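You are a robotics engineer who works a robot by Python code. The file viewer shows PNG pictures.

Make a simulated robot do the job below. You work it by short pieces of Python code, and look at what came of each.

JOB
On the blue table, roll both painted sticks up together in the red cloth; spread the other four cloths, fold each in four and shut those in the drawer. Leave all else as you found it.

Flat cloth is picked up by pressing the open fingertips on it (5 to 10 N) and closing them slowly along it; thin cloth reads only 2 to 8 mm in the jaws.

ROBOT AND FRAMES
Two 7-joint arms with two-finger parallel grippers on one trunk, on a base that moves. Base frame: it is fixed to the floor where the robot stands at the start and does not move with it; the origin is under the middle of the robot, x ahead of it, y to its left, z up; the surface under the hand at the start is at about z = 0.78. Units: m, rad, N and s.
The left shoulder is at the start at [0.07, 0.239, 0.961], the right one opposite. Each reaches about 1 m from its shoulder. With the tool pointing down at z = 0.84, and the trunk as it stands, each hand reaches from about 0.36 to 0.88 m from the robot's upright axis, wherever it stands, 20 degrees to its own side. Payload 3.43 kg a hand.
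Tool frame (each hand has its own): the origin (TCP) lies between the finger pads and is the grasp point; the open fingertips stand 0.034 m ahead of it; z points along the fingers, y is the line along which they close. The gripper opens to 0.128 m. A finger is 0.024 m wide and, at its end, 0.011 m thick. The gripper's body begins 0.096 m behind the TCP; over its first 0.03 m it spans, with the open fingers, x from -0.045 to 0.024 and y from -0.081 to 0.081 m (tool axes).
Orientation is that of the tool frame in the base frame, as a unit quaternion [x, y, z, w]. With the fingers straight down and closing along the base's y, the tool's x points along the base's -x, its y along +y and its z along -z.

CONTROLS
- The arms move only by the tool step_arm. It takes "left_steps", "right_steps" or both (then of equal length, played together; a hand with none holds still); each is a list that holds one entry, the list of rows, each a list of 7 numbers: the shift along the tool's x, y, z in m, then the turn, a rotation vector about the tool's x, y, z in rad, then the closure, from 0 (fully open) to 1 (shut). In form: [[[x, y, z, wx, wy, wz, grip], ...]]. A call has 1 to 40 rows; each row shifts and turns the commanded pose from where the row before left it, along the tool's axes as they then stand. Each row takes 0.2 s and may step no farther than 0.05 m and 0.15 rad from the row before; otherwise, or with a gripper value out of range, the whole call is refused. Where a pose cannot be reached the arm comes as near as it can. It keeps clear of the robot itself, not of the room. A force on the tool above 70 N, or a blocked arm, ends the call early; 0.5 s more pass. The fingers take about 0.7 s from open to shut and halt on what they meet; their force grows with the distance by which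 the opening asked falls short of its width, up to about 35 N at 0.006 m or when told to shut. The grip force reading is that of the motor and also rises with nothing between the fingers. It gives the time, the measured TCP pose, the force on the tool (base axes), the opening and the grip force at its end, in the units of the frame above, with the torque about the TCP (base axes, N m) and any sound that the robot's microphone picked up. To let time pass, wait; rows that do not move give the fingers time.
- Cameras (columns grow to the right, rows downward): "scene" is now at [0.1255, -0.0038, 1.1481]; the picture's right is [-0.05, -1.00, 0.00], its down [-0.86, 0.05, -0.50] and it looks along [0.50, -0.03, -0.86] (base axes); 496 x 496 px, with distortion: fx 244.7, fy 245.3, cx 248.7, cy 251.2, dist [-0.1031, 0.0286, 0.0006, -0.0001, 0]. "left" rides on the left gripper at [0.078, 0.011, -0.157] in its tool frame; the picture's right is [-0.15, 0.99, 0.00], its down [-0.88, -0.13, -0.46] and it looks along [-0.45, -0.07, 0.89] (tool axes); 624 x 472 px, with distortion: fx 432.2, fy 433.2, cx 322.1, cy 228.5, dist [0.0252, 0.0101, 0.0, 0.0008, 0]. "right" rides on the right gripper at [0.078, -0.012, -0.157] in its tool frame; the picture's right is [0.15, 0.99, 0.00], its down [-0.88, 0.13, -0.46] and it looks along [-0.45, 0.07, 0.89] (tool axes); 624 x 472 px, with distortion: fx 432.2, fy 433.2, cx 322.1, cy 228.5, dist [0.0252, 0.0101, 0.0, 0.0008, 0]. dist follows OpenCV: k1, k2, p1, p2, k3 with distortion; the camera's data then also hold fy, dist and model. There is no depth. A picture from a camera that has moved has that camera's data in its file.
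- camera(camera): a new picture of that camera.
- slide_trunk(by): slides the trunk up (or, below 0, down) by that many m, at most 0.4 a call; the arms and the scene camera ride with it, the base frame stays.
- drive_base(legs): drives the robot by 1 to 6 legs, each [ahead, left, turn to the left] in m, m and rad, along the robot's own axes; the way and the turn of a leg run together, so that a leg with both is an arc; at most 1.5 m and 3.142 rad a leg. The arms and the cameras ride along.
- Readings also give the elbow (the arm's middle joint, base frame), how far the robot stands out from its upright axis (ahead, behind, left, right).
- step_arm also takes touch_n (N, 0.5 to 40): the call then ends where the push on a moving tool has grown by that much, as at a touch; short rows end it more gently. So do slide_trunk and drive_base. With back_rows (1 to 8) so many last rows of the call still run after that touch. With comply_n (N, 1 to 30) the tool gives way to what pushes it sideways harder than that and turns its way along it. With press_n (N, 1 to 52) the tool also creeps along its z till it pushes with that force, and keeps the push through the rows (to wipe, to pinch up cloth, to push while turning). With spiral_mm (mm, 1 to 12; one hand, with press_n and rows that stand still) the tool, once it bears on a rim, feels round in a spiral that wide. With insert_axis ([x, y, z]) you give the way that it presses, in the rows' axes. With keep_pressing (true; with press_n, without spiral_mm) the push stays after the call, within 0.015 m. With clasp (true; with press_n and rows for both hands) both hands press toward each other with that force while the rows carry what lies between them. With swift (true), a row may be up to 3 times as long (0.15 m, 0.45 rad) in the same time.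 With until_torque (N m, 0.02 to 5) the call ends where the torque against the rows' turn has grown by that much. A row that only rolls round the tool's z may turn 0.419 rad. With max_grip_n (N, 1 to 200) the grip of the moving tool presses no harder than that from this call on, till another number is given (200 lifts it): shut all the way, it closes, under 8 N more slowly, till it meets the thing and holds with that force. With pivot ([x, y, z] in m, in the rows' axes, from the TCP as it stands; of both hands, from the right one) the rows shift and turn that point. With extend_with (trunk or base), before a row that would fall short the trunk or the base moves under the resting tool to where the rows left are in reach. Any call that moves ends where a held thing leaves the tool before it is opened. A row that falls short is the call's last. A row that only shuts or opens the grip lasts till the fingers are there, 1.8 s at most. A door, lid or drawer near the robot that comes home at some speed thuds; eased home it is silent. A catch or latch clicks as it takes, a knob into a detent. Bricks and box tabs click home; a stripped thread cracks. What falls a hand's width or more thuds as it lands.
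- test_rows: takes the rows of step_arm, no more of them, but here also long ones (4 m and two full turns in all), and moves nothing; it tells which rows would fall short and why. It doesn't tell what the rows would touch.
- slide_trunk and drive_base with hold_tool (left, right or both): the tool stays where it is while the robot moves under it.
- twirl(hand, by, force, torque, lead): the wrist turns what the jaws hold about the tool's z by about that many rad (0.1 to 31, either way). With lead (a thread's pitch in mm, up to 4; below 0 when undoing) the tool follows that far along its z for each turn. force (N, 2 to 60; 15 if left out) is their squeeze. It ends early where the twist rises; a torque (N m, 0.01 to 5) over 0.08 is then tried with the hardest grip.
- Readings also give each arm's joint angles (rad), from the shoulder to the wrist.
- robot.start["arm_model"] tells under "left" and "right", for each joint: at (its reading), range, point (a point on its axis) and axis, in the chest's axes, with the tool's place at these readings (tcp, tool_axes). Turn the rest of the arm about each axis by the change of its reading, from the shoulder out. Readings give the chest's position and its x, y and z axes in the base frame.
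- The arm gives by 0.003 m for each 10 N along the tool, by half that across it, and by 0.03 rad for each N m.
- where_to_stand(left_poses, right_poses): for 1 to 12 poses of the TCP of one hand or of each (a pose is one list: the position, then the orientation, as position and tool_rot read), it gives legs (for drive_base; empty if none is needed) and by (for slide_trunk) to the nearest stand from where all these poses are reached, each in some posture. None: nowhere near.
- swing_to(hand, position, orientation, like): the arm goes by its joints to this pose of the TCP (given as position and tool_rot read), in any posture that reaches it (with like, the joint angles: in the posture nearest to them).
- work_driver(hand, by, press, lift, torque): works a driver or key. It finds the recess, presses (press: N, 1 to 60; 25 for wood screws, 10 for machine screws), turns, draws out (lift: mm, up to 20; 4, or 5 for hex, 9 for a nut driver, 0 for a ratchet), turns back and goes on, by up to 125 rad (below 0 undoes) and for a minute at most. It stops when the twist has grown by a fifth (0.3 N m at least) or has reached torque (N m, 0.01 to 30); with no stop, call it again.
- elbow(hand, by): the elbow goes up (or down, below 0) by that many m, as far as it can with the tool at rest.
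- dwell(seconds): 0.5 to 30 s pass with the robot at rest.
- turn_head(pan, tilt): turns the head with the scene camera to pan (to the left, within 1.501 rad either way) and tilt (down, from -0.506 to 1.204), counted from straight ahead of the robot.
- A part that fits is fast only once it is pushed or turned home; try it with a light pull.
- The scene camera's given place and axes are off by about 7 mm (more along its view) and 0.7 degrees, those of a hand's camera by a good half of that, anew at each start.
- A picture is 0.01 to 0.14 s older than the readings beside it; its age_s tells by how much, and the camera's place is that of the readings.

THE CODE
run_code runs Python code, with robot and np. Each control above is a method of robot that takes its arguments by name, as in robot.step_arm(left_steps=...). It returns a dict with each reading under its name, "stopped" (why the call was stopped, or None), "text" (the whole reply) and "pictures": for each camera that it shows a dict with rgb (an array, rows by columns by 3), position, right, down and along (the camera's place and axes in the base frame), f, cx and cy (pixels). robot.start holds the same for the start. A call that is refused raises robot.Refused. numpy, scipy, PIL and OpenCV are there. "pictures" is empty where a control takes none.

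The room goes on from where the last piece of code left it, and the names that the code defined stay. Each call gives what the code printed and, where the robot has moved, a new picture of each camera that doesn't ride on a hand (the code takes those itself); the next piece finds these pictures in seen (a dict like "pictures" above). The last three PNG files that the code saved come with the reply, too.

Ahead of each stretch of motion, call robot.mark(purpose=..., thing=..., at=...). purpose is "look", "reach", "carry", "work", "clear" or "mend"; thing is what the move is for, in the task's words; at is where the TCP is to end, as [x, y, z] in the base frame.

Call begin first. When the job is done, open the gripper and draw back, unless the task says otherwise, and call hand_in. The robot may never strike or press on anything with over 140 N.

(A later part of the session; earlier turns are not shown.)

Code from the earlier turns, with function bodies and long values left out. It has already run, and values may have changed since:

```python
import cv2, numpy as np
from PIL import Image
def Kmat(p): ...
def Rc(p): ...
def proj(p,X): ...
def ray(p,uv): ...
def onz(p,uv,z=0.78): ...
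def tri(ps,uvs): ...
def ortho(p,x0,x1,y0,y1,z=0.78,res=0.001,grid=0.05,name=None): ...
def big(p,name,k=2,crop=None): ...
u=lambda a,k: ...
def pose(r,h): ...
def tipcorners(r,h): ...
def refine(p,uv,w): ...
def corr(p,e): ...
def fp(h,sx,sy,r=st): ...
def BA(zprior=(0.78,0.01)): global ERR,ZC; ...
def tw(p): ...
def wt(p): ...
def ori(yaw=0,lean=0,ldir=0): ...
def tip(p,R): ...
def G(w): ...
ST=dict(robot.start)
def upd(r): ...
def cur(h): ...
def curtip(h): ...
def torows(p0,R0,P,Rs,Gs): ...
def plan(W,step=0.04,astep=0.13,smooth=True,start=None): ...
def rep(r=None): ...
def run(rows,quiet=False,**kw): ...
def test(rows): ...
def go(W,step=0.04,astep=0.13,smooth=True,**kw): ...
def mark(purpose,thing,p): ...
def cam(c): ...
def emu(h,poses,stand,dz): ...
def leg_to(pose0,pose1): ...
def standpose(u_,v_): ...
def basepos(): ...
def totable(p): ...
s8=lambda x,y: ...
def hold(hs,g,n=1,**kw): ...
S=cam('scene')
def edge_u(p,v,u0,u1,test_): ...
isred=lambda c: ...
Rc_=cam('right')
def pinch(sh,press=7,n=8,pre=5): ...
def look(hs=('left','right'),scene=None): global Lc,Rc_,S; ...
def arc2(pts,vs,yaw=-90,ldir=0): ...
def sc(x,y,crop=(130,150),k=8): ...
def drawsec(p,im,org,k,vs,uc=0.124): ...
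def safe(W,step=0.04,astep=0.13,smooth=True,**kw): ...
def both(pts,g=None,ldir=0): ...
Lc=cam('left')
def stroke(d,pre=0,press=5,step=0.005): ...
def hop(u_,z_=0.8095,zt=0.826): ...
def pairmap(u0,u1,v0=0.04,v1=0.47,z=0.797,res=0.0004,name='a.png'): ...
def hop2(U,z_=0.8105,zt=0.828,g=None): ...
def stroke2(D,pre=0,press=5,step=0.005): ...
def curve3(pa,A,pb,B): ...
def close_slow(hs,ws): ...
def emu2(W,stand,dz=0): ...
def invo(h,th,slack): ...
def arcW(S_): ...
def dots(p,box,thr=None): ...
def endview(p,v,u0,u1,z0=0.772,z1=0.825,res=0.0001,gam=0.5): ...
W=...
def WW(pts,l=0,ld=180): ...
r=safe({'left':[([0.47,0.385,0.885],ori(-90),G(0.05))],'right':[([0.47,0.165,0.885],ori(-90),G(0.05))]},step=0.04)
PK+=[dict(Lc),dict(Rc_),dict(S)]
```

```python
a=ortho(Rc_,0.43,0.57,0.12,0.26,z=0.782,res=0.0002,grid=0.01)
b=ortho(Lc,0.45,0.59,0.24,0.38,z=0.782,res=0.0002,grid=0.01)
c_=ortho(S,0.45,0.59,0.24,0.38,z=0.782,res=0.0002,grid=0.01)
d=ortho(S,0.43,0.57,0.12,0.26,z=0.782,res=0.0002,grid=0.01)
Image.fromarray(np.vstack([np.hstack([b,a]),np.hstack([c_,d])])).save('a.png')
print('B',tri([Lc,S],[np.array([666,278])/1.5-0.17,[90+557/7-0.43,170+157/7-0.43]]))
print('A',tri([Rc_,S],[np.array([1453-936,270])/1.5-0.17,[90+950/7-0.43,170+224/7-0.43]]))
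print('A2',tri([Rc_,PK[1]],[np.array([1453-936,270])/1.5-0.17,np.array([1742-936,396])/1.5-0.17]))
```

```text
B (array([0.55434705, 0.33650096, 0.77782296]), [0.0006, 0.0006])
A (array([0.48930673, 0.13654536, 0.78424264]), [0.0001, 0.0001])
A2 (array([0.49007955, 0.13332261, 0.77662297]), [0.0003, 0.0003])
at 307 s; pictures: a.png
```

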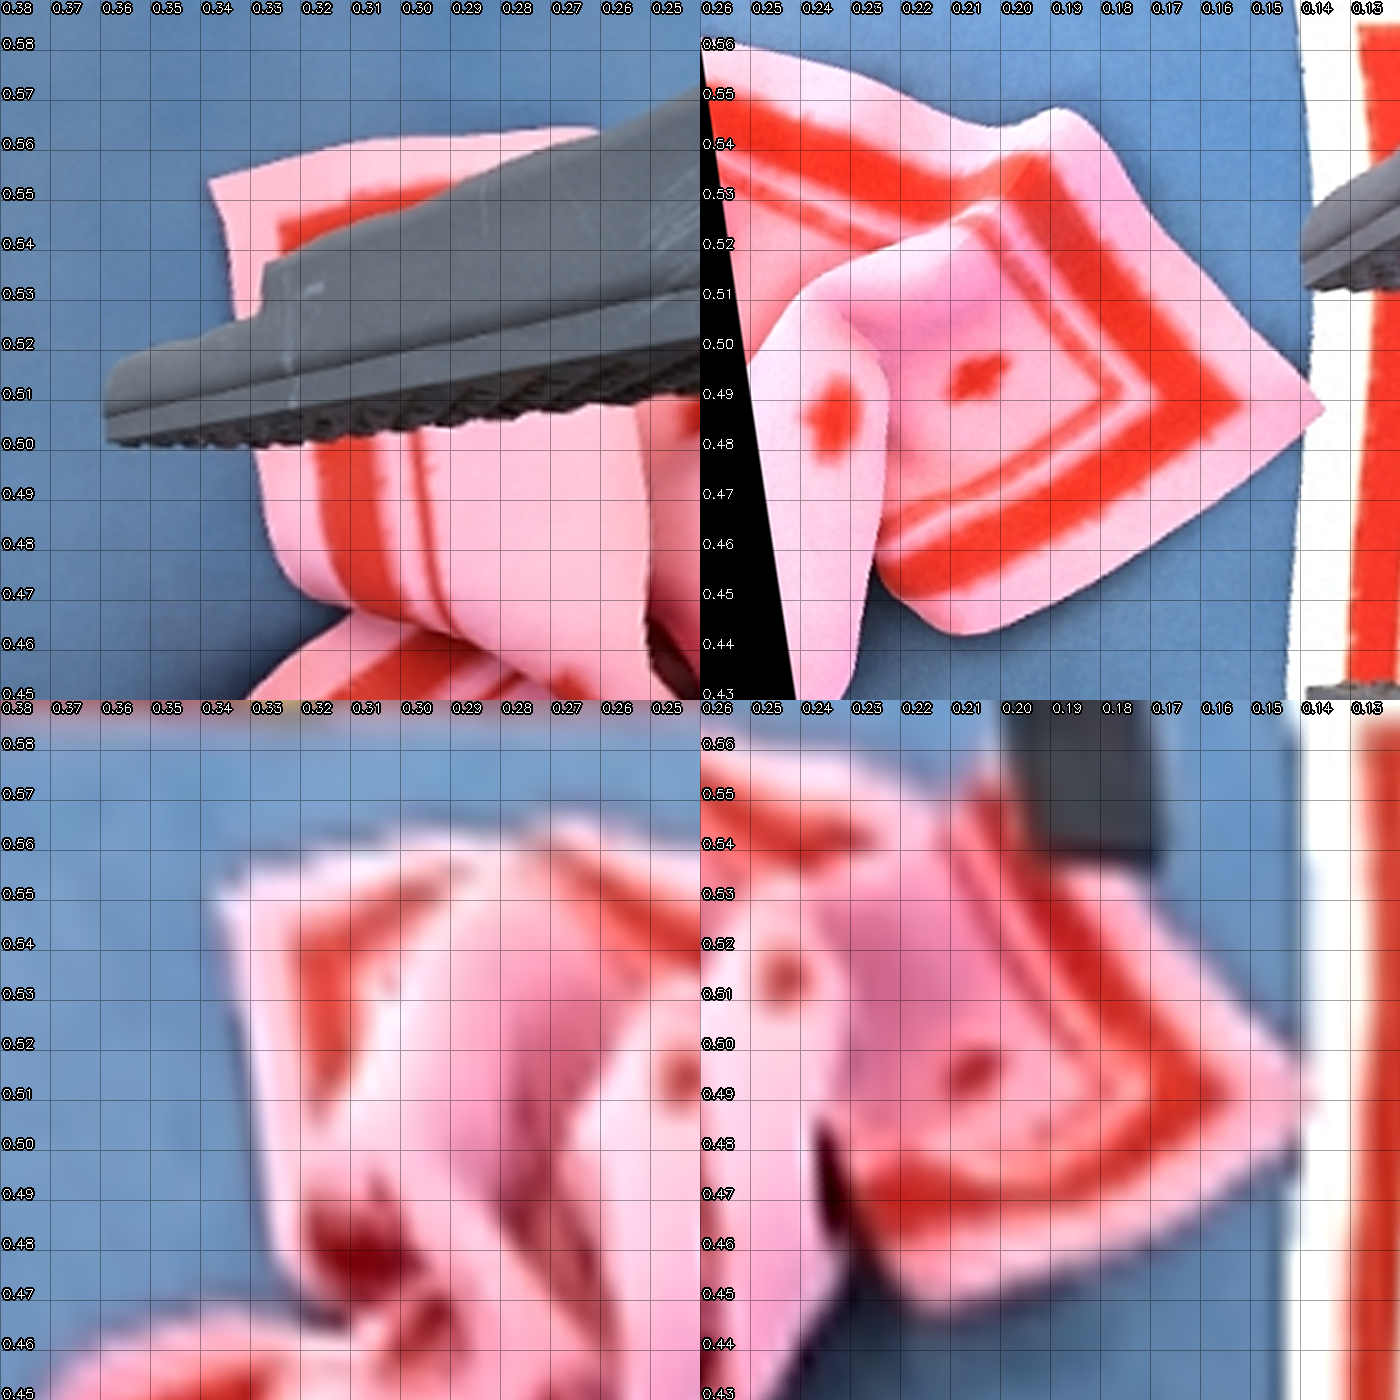

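```python
PA=np.array([0.5016,0.1664]);PB=np.array([0.5473,0.315]);RA=ori(-137.8);RB=ori(-75.5)
W={'left':[([*(PB+[-0.01,0.015]),0.835],RB,G(0.023)),([*PB,0.805],RB,None),([*PB,0.785],RB,None)],
   'right':[([*(PA+[-0.003,0]),0.835],RA,G(0.024)),([*PA,0.805],RA,None),([*PA,0.785],RA,None)]}
print(test(plan(W,[0.03,0.018,0.01])))
W2={h:W[h]+[([0.52,0.295+s*0.1,1.0],ori(-90,25,180),None),([0.55,0.295+s*0.1,1.02],ori(-90,25,180),None),([0.40,0.295+s*0.1,0.86],ori(-90,30,180),None),([0.26,0.295+s*0.1,0.80],ori(-90,35,180),None)] for h,s in(('left',1),('right',-1))}
print(test(plan(W2,0.045,0.15)))
```

```text
every row is in reach
every row is in reach
at 307 s; pictures: scene
```

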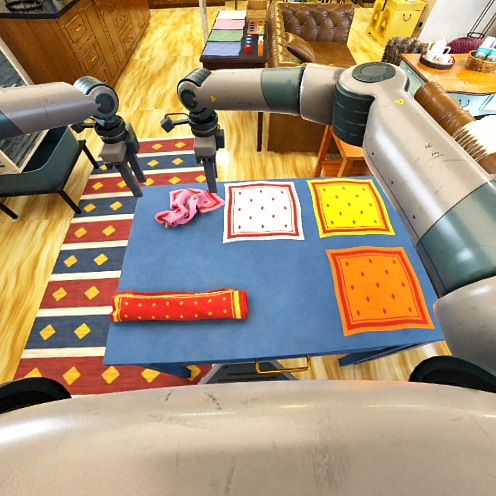

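```python
mark('reach','pink cloth',[*PA,0.785])
r=safe({'left':[([*(PB+[-0.005,0.025]),0.83],RB,G(0.023))],'right':[([*(PA+[-0.002,0]),0.825],RA,G(0.024))]},step=0.025)
look(scene=(110,70,270,240,7))
```

```text
l tip [0.5422 0.3391 0.8302] z [-0. -0. -1.] y [ 0.97  0.25 -0.  ] F [-0.5  0.9  0.5] open 0.0244 gf 0.1
r tip [0.4995 0.1663 0.8249] z [ 0.01  0.   -1.  ] y [ 0.67 -0.74  0.  ] F [0.3 0.1 0.8] open 0.0248 gf 0.1
t=309.4
at 309 s; pictures: scene, h.png, s.png
```

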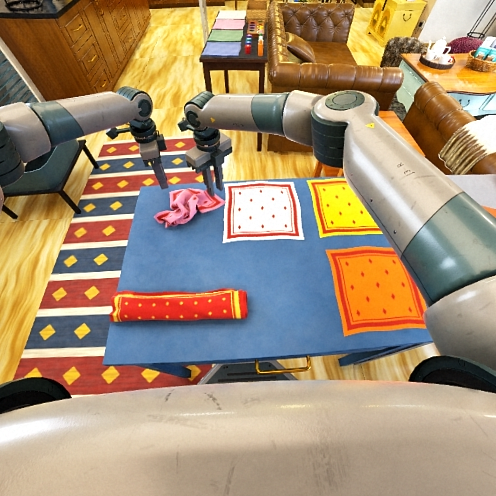

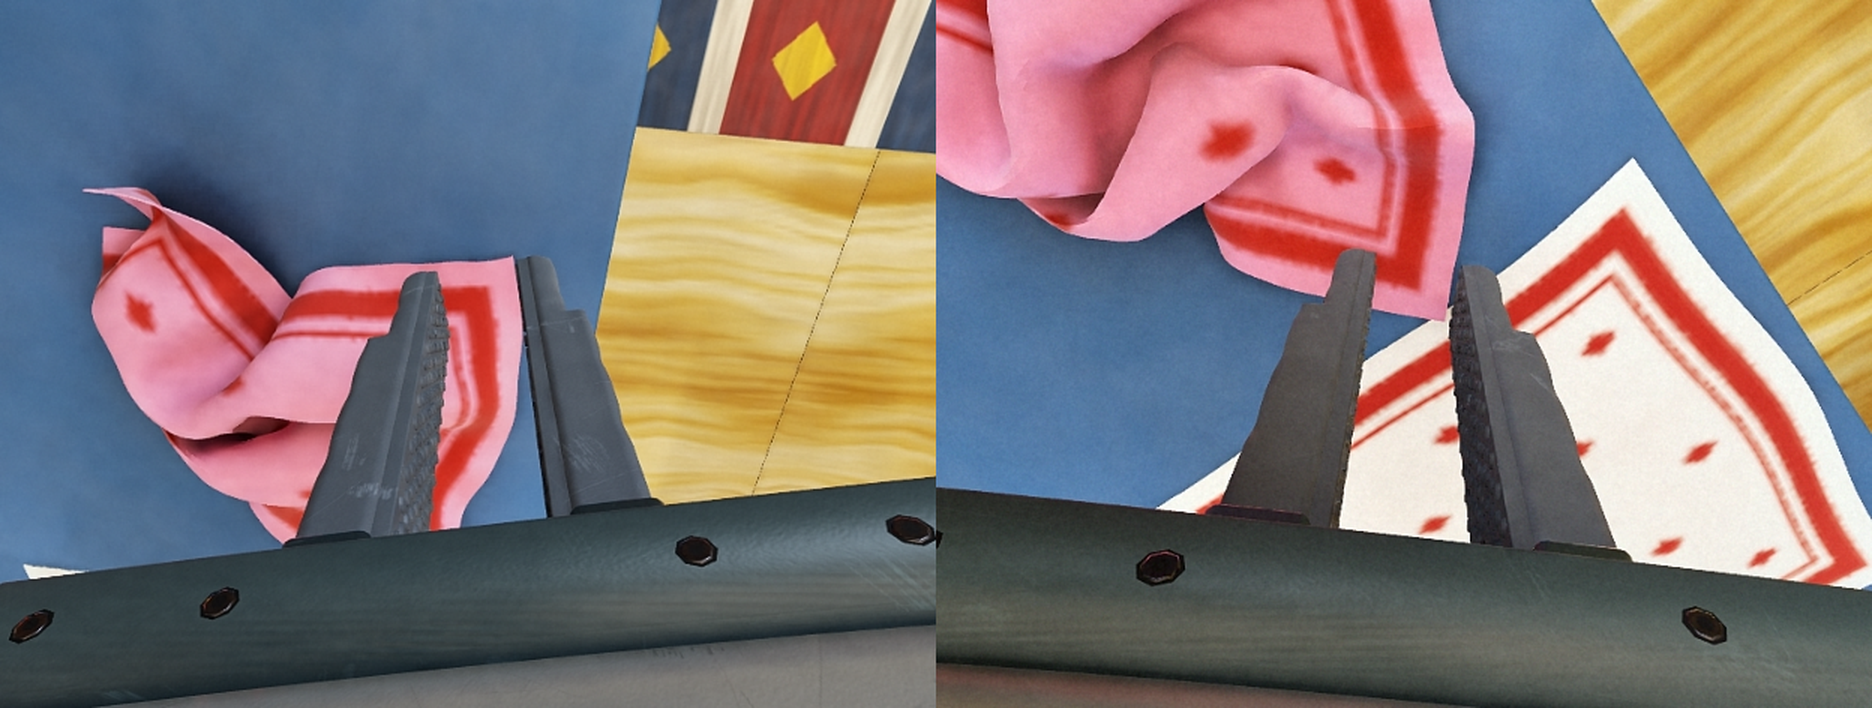

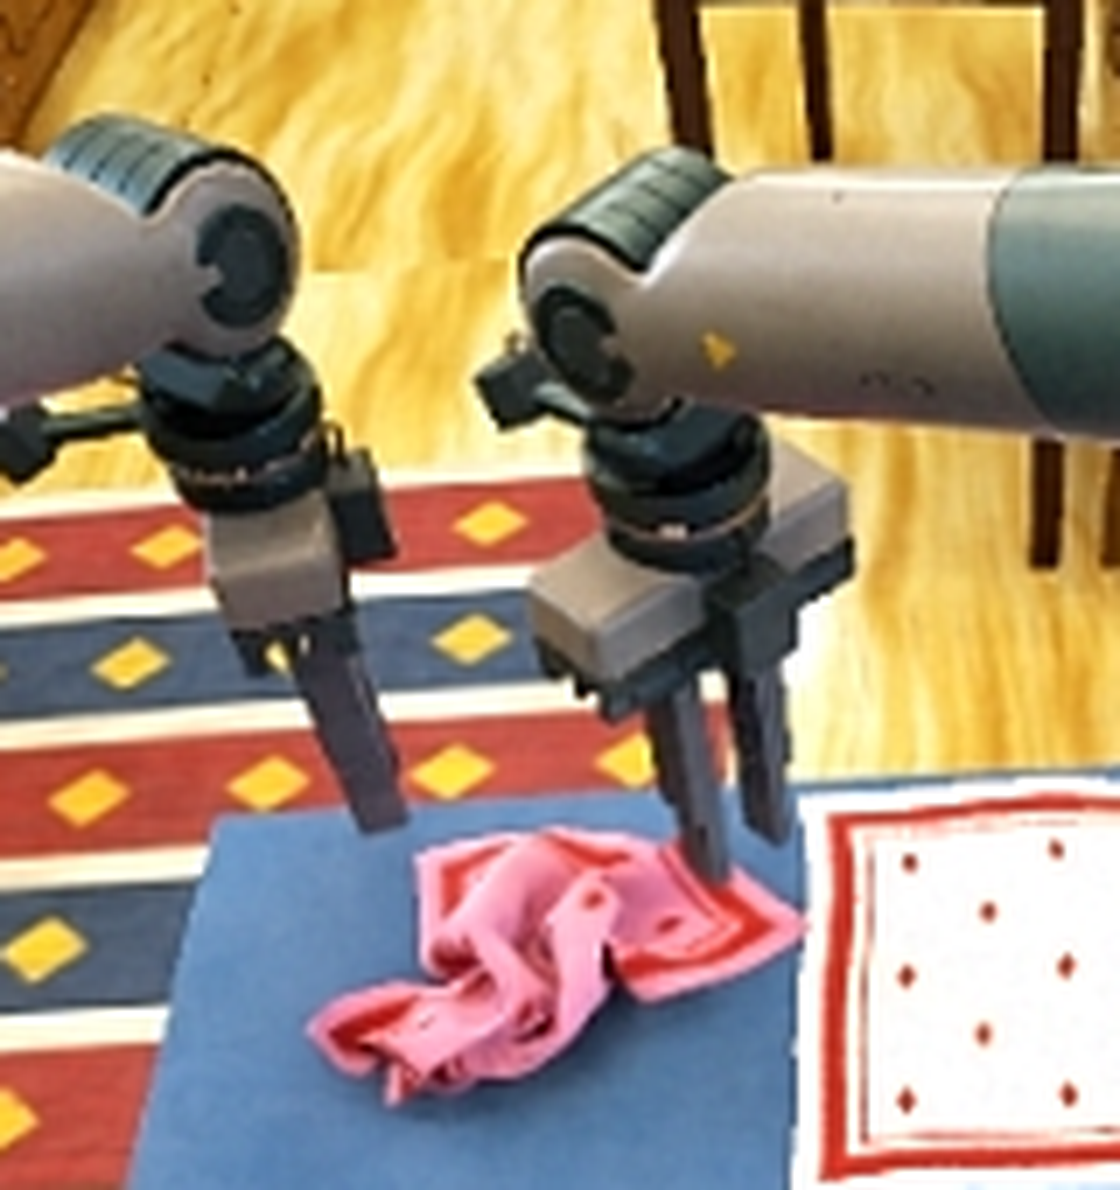

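```python
def prints(p,P,R,w,z=0.782,half=0.05,res=0.0002):
    u0,u1,v0,v1=P[0]-half,P[0]+half,P[1]-half,P[1]+half
    im=ortho(p,u0,u1,v0,v1,z=z,res=res,grid=0.01)
    x=R.apply([1,0,0])[:2];y=R.apply([0,1,0])[:2]
    for s in(1,-1):
        q=np.array([P[:2]+a*0.012*x+s*(w/2+b)*y for a,b in((1,0),(1,0.011),(-1,0.011),(-1,0))])
        cv2.polylines(im,[np.c_[(v1-q[:,1])/res,(u1-q[:,0])/res].astype(np.int32)],True,(0,255,0),1)
    return im
Image.fromarray(np.hstack([prints(Lc,PB,RB,0.024),prints(Rc_,PA,RA,0.0248)])).save('a.png')
```

```text
at 309 s; pictures: a.png
```

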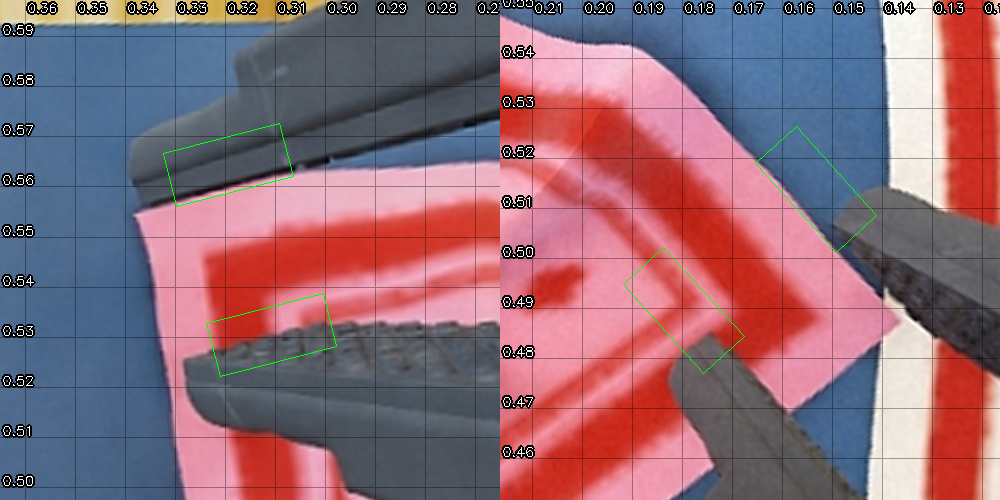

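```python
PA2=PA+np.array([-0.001,0.001]);PB2=PB+np.array([0.0005,0])
r=safe({'left':[([*PB2,0.803],RB,None),([*PB2,0.784],RB,None)],'right':[([*PA2,0.803],RA,None),([*PA2,0.784],RA,None)]},step=[0.02,0.009])
mark('work','pink cloth',[*PA2,0.782])
r=pinch({'left':-0.012*RB.apply([0,1,0]),'right':-0.012*RA.apply([0,1,0])},pre=4)
look()
```

```text
l tip [0.5476 0.3152 0.7835] z [-0. -0. -1.] y [ 0.97  0.25 -0.  ] F [-0.2  0.1  1.2] open 0.0244 gf 0.1
r tip [0.5005 0.1673 0.7839] z [-0.  0. -1.] y [ 0.67 -0.74 -0.  ] F [ 1.2 -0.   0.9] open 0.0248 gf 0.0
t=311.1
  t=314.1 left joints allow a turn about the tool's z of: [2.269, -3.665] | right joints allow a turn about the tool's z of: [2.793, -3.142]
l tip [0.5377 0.3117 0.7814] z [ 0.  0. -1.] y [0.97 0.25 0.  ] F [1.4 0.8 7.3] open 0.0016 gf 18.9
r tip [0.4933 0.1756 0.7814] z [ 0.  0. -1.] y [ 0.67 -0.74  0.  ] F [ 1.5 -1.1  6.2] open 0.0018 gf 35.2
at 314 s; pictures: scene, h.png
```

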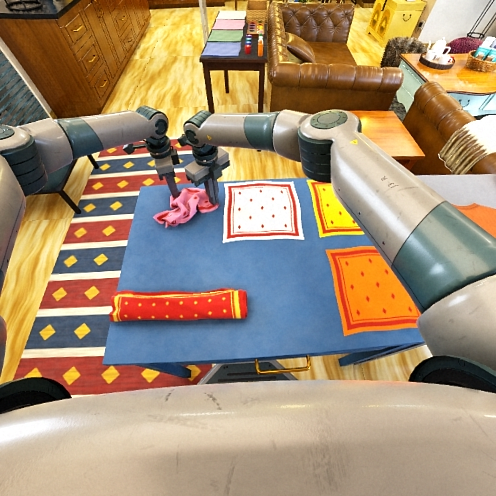

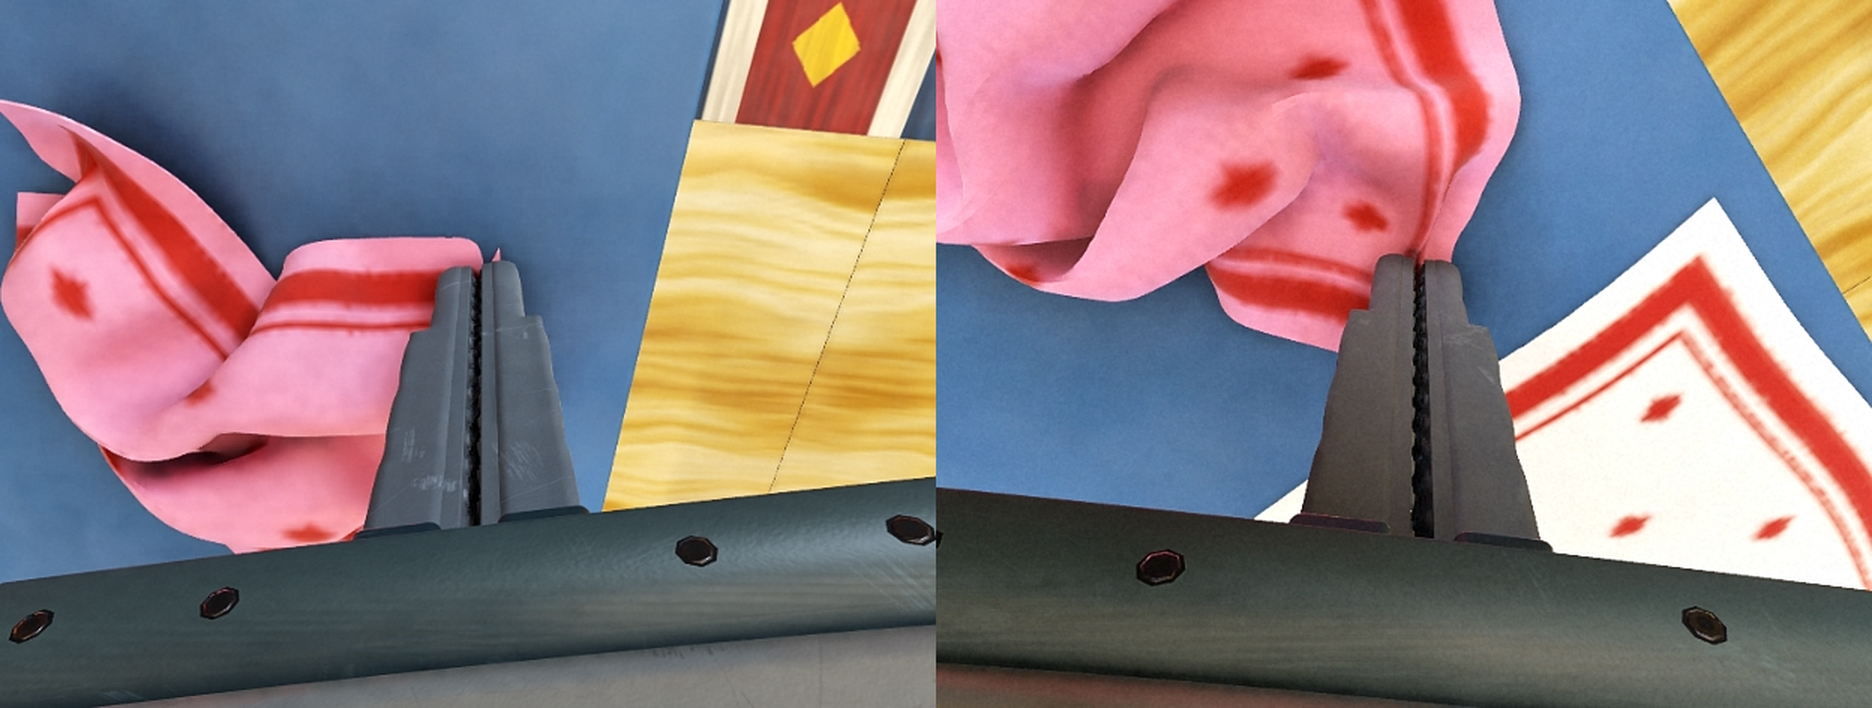

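```python
W={'left':[([0.536,0.325,0.81],ori(-77),None),([0.525,0.375,0.89],ori(-87,10,180),None),([0.515,0.393,0.96],ori(-90,18,180),None),([0.52,0.397,1.035],ori(-90,22,180),None)],
   'right':[([0.496,0.18,0.81],ori(-130),None),([0.512,0.198,0.89],ori(-100,10,180),None),([0.515,0.203,0.96],ori(-90,18,180),None),([0.52,0.203,1.035],ori(-90,22,180),None)]}
mark('work','pink cloth',[0.52,0.203,1.035])
r=safe(W,step=[0.018,0.03,0.03,0.03])
look(scene=(80,70,270,260,6))
```

```text
l tip [0.5203 0.3981 1.031 ] z [ 0.37 -0.01 -0.93] y [ 0.93 -0.    0.37] F [-1.  -0.6  0.6] open 0.0016 gf 19.3
r tip [0.5198 0.2038 1.0323] z [ 0.37 -0.   -0.93] y [0.93 0.   0.37] F [-0.7 -0.4 -0.6] open 0.0016 gf 35.1
t=317.4
at 319 s; pictures: scene, h.png, s.png
```

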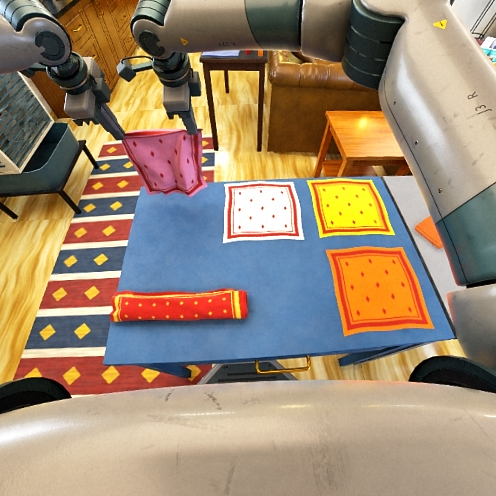

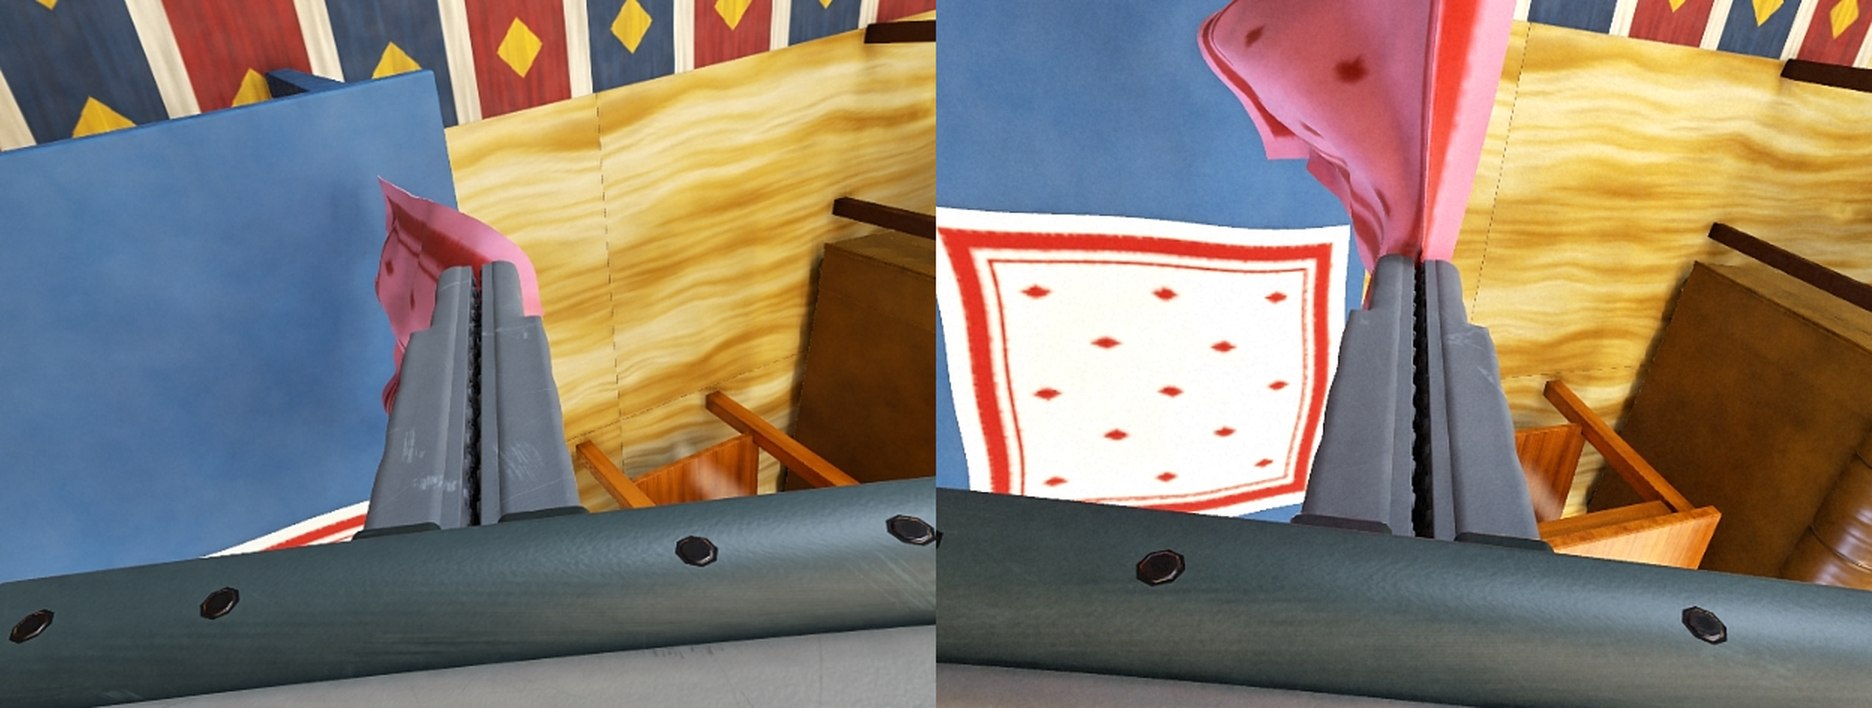

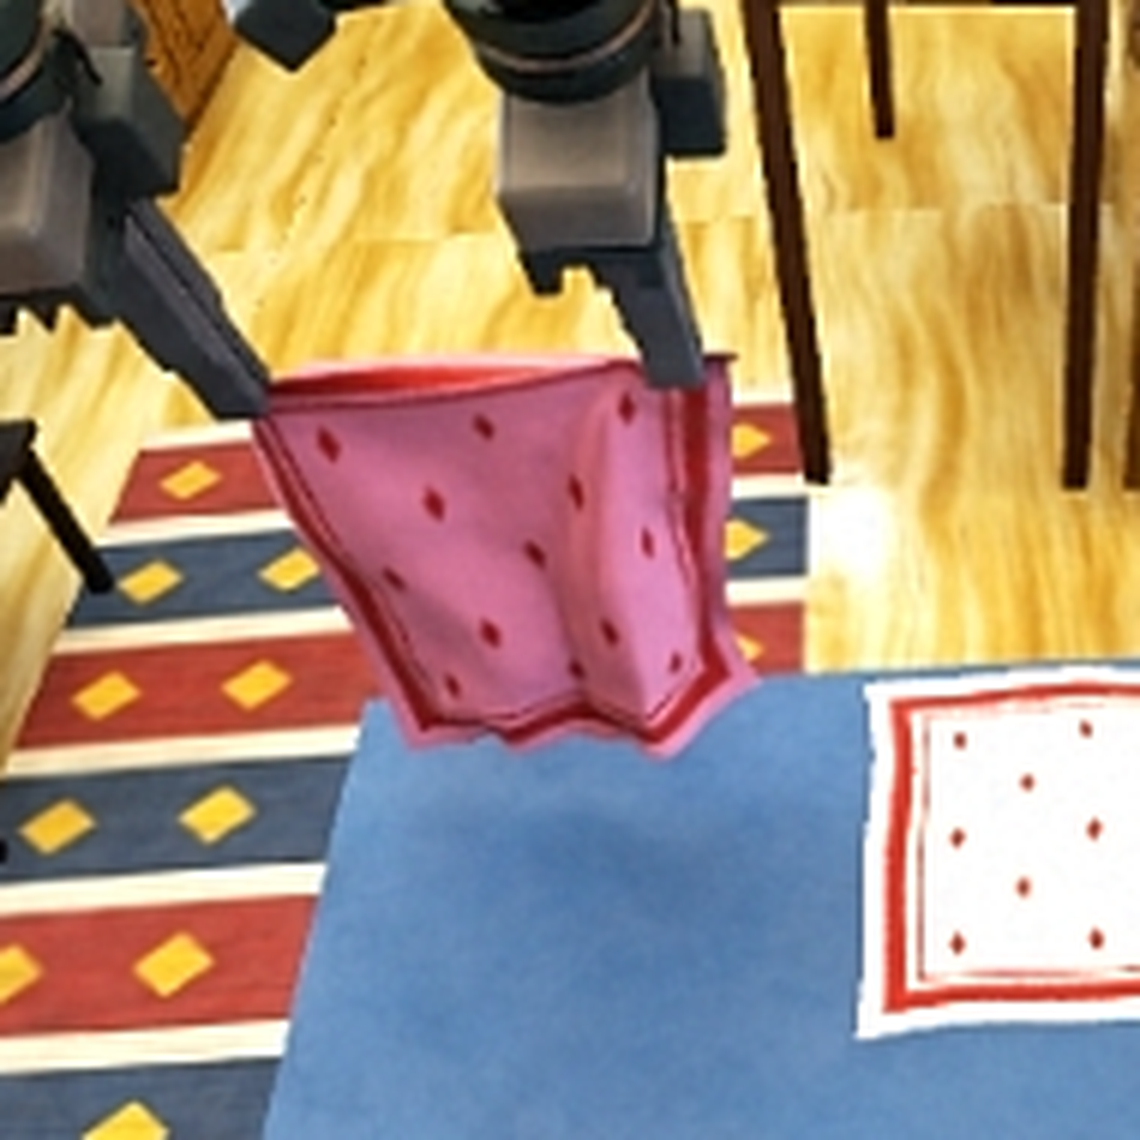

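```python
VS={'left':0.398,'right':0.2005};DU={'left':0,'right':0}
mark('work','pink cloth',[0.275,0.2005,0.797])
r=safe(both([(0.495,1.012,24),(0.45,0.975,26),(0.39,0.91,29),(0.335,0.85,32),(0.30,0.812,35),(0.276,0.798,36)],ldir=180),step=[0.02,0.024,0.026,0.026,0.022,0.015])
look(scene=(90,160,270,310,7))
```

```text
l tip [0.2758 0.3986 0.7971] z [ 0.59  0.   -0.81] y [0.81 0.   0.59] F [-0.2 -2.1  1.8] open 0.0016 gf 19.3
r tip [0.2758 0.2014 0.7965] z [ 0.59  0.   -0.81] y [ 0.81 -0.01  0.59] F [-0.1  0.9 -0.9] open 0.0016 gf 35.2
t=323.4
at 323 s; pictures: scene, h.png, s.png
```

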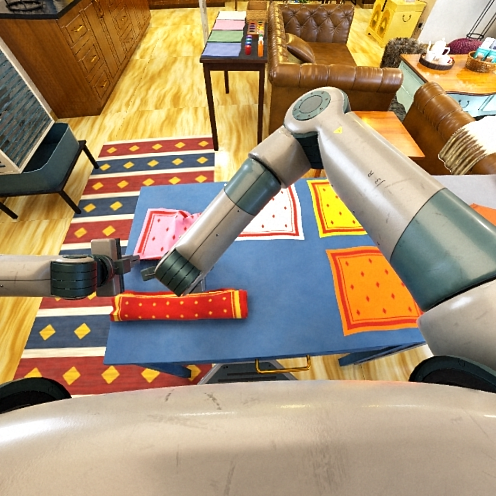

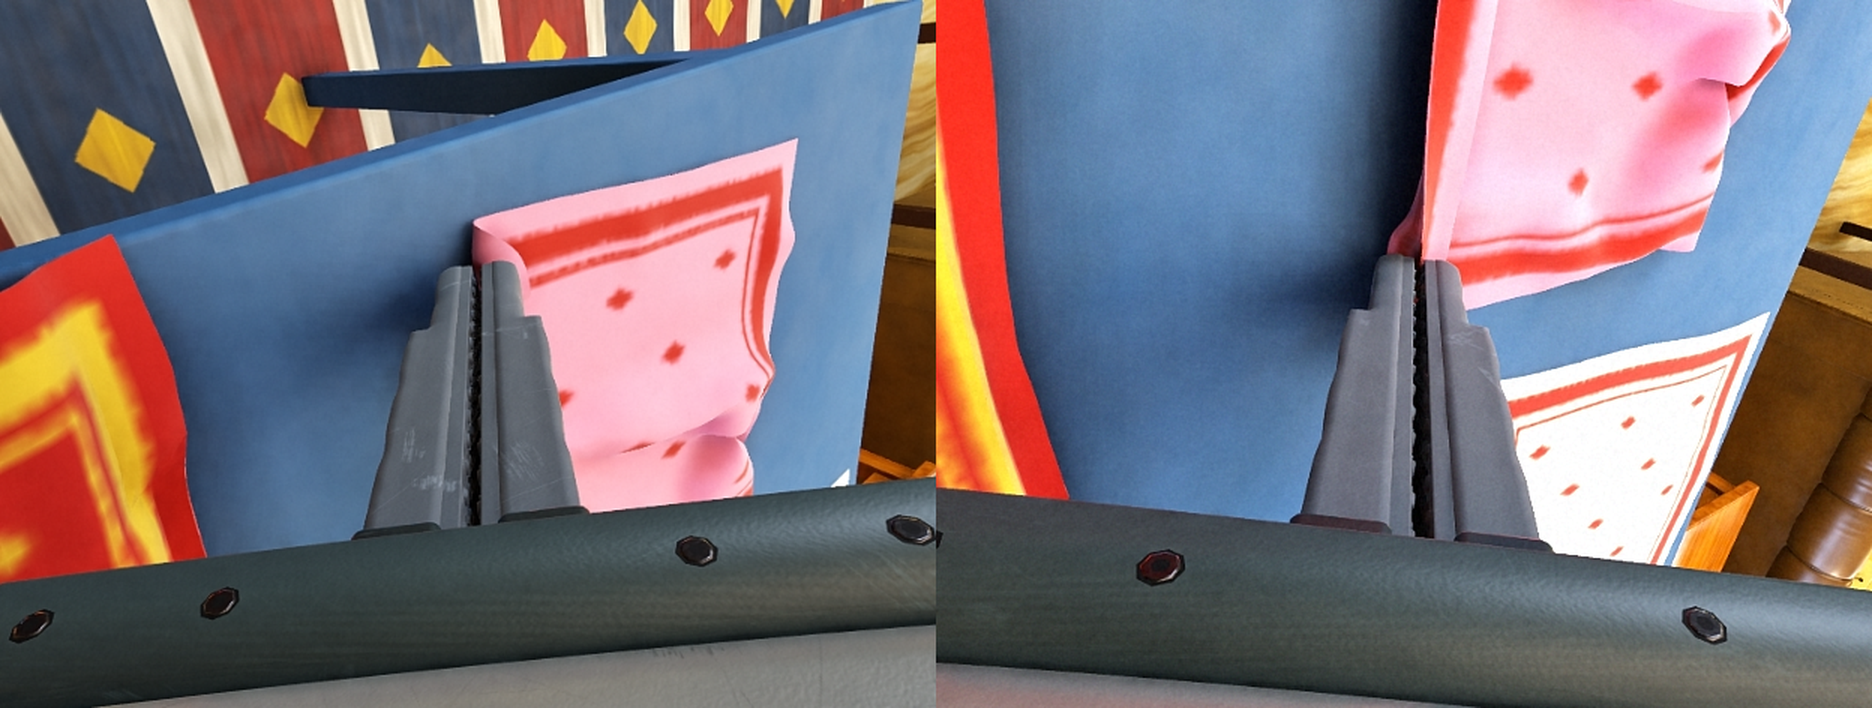

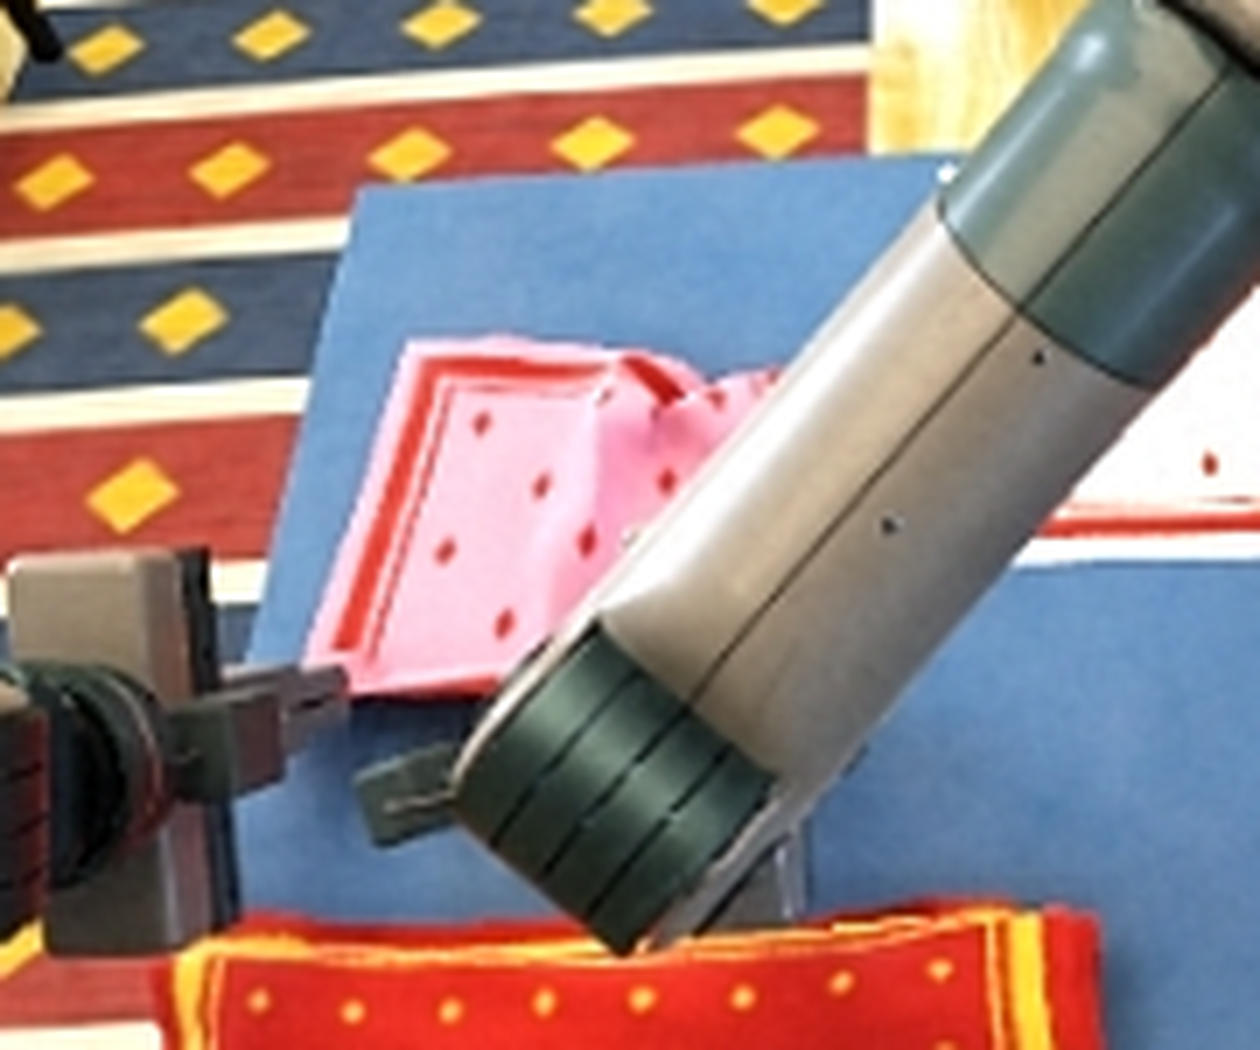

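```python
big(Rc_,'b.png',4,(310,0,624,260))
big(Lc,'c.png',4,(300,70,600,360))
a=ortho(Rc_,0.25,0.55,0.12,0.44,z=0.785,res=0.0005,grid=0.02);b=ortho(Lc,0.25,0.55,0.12,0.44,z=0.785,res=0.0005,grid=0.02)
Image.fromarray(np.hstack([b,a])).save('a.png')
```

```text
at 323 s; pictures: b.png, c.png, a.png
```

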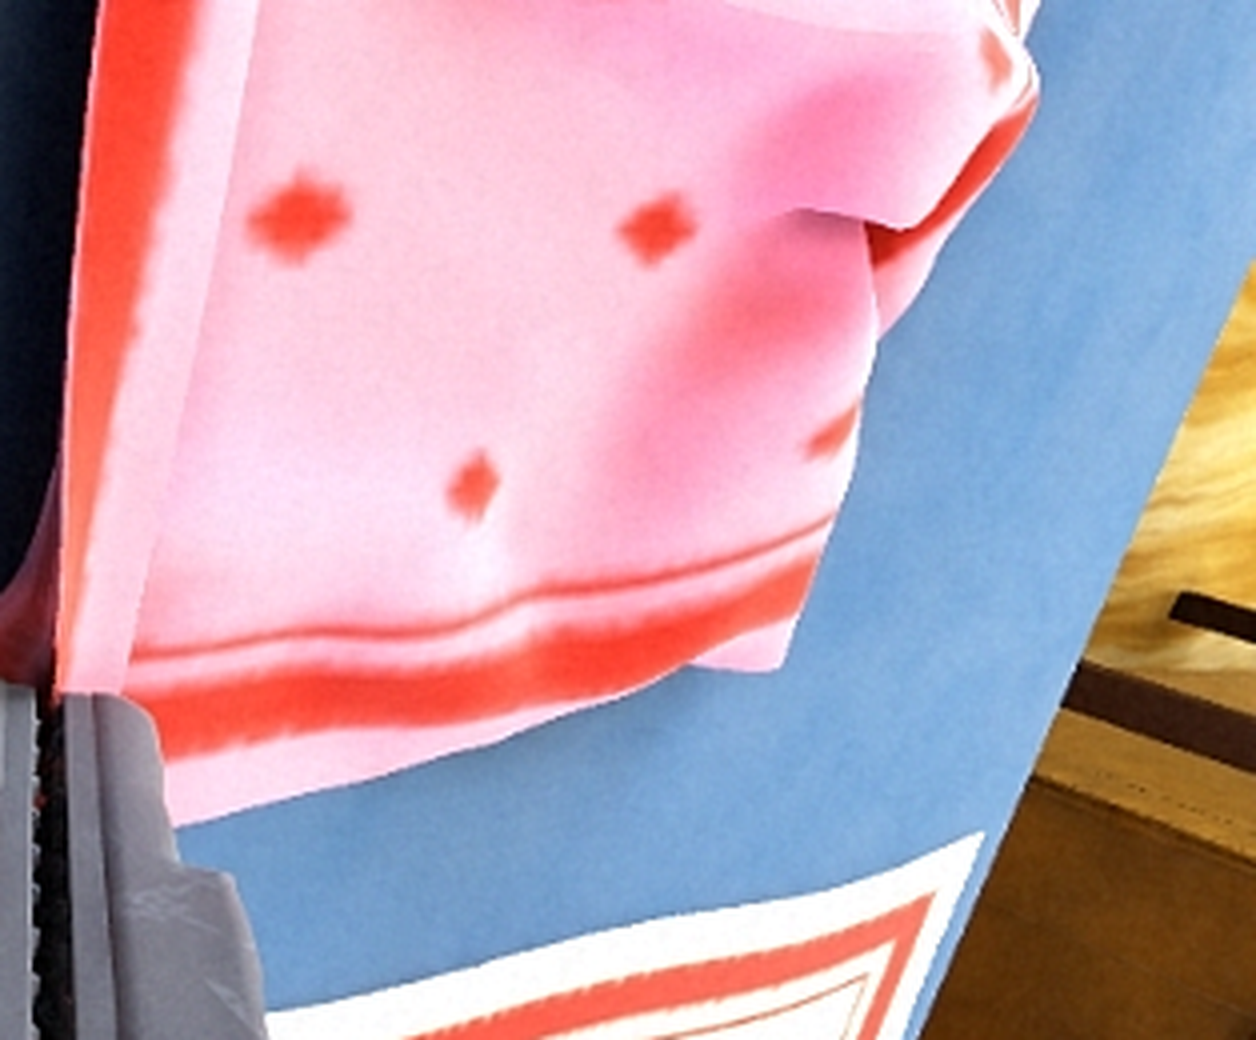

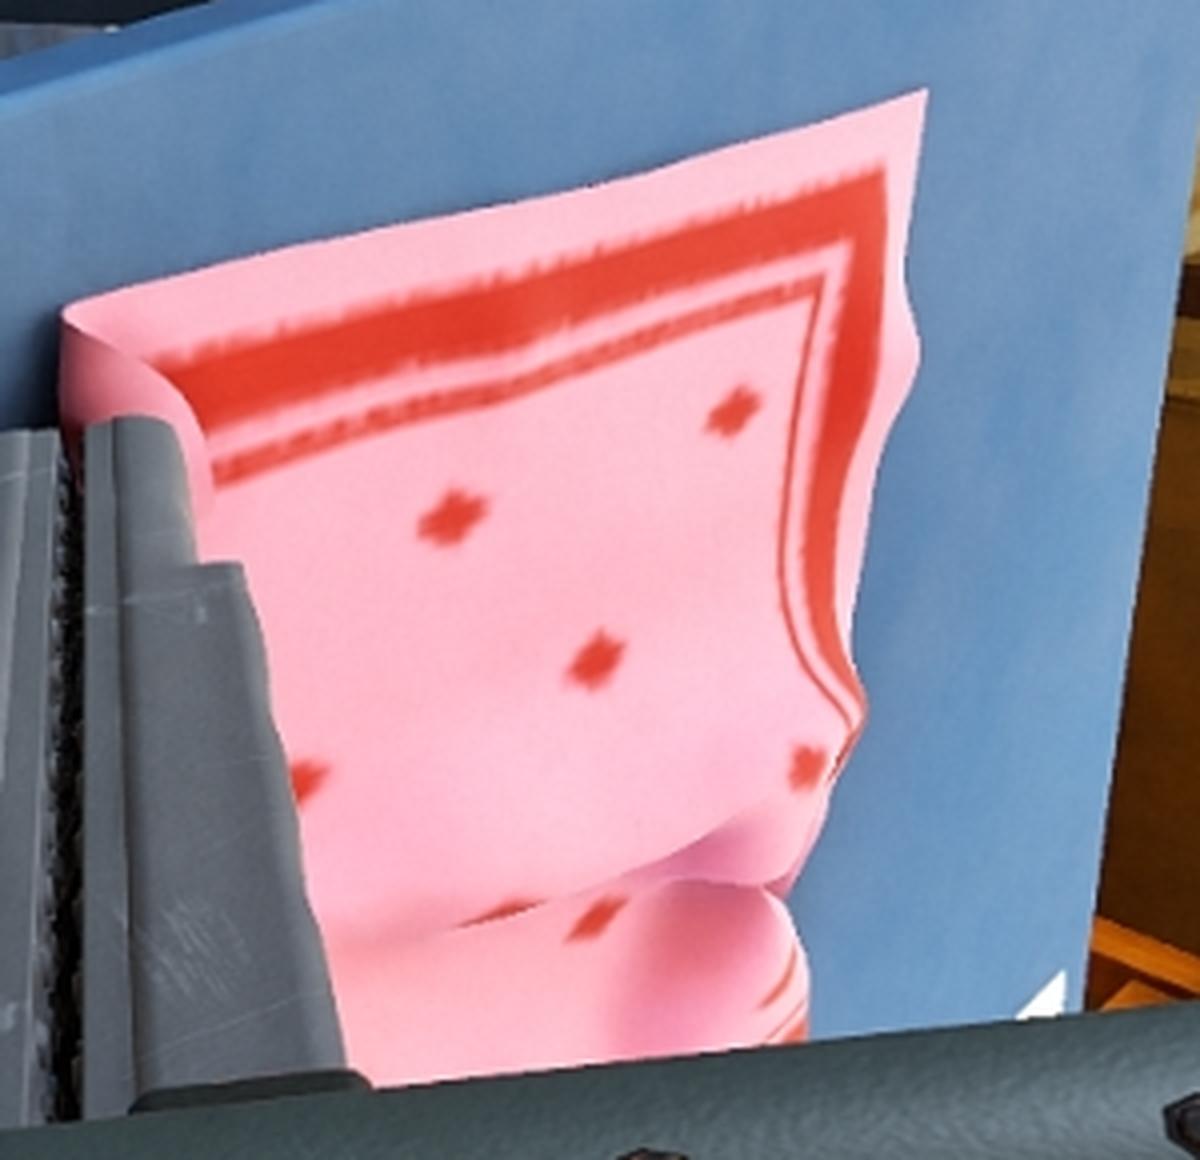

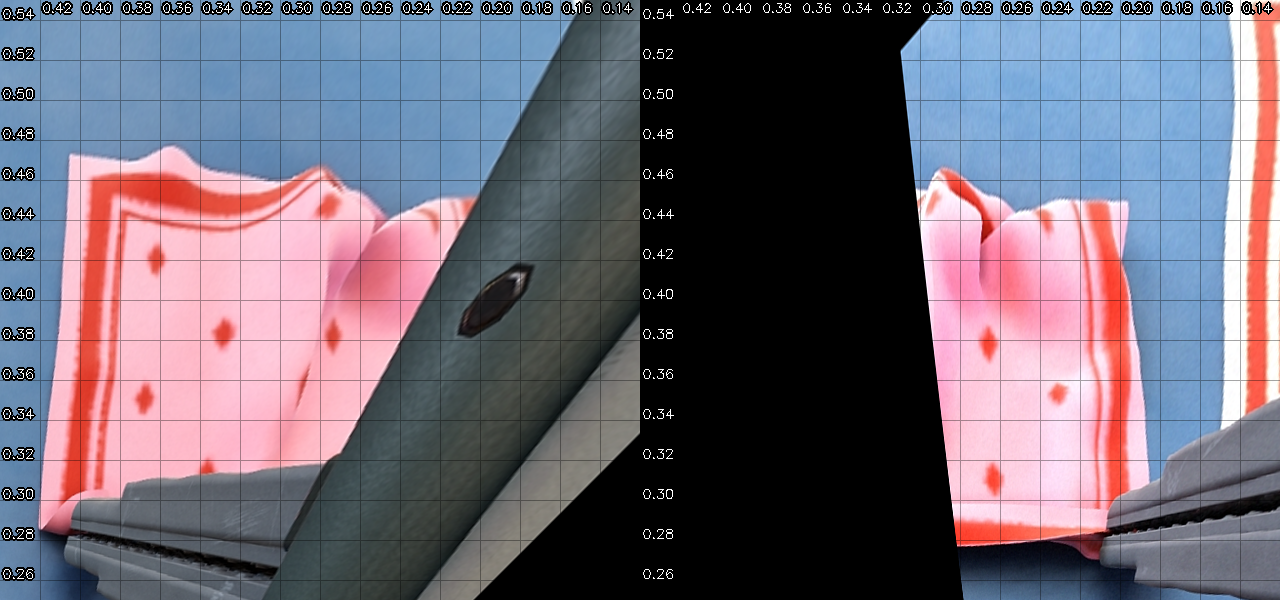

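```python
def release_wipe(hs,d,lean,w=0.024,wipe=0.048,zw=0.7865,yaw=-90,up=0.025):
    """d: unit 2-vector of travel; returns waypoints, steps"""
    d=np.array([d[0],d[1],0.]);ld=np.degrees(np.arctan2(d[1],d[0]));g=G(w);W={}
    for h in hs:
        e_=curtip(h);o_=e_+(w/2-0.0008)*(-d*np.cos(np.radians(lean))+np.array([0,0,np.sin(np.radians(lean))]));f=np.array([e_[0],e_[1],0])
        W[h]=[(o_,ori(yaw,lean,ld),g),(o_+0.001*d,ori(yaw,lean-2,ld),g),(f-0.004*d+[0,0,zw+0.008],ori(yaw,14,ld),g),(f+0.002*d+[0,0,zw+0.001],ori(yaw),g),(f+wipe*d+[0,0,zw],ori(yaw),g),(f+(wipe+0.002)*d+[0,0,zw+up],ori(yaw),g)]
    return W,[0.004,0.002,0.008,0.008,0.013,0.016]
W,st=release_wipe(VS,(-1,0),36,zw=0.786)
mark('work','pink cloth',[0.228,0.2,0.786])
r=safe(W,step=st,astep=0.11)
mark('reach','pink cloth',[0.40,0.2,0.85])
r=safe({'left':[([0.27,0.40,0.85],None,None),([0.38,0.41,0.86],None,None)],'right':[([0.27,0.2,0.85],None,None),([0.40,0.205,0.86],None,None)]},step=0.035)
look(scene=(90,160,270,310,7))
a=ortho(Rc_,0.22,0.52,0.12,0.44,z=0.783,res=0.0005,grid=0.02);b=ortho(Lc,0.22,0.52,0.12,0.44,z=0.783,res=0.0005,grid=0.02);c_=ortho(S,0.22,0.52,0.12,0.44,z=0.783,res=0.0005,grid=0.02)
Image.fromarray(np.hstack([b,a,c_])).save('a.png')
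```

```text
l tip [0.2262 0.3992 0.8109] z [ 0. -0. -1.] y [ 1. -0.  0.] F [-0.3  0.3  0.1] open 0.0223 gf 0.0
r tip [0.2263 0.2006 0.811 ] z [ 0. -0. -1.] y [1. 0. 0.] F [ 0.3 -0.2  0.2] open 0.0248 gf 0.0
t=327.2
l tip [0.3804 0.4088 0.86  ] z [ 0. -0. -1.] y [1. 0. 0.] F [-0.6 -0.2  0.7] open 0.0223 gf 0.0
r tip [0.3994 0.2049 0.8606] z [ 0. -0. -1.] y [1. 0. 0.] F [ 0.3 -0.3 -0.1] open 0.0248 gf 0.1
t=329.5
at 329 s; pictures: scene, h.png, s.png, a.png
```

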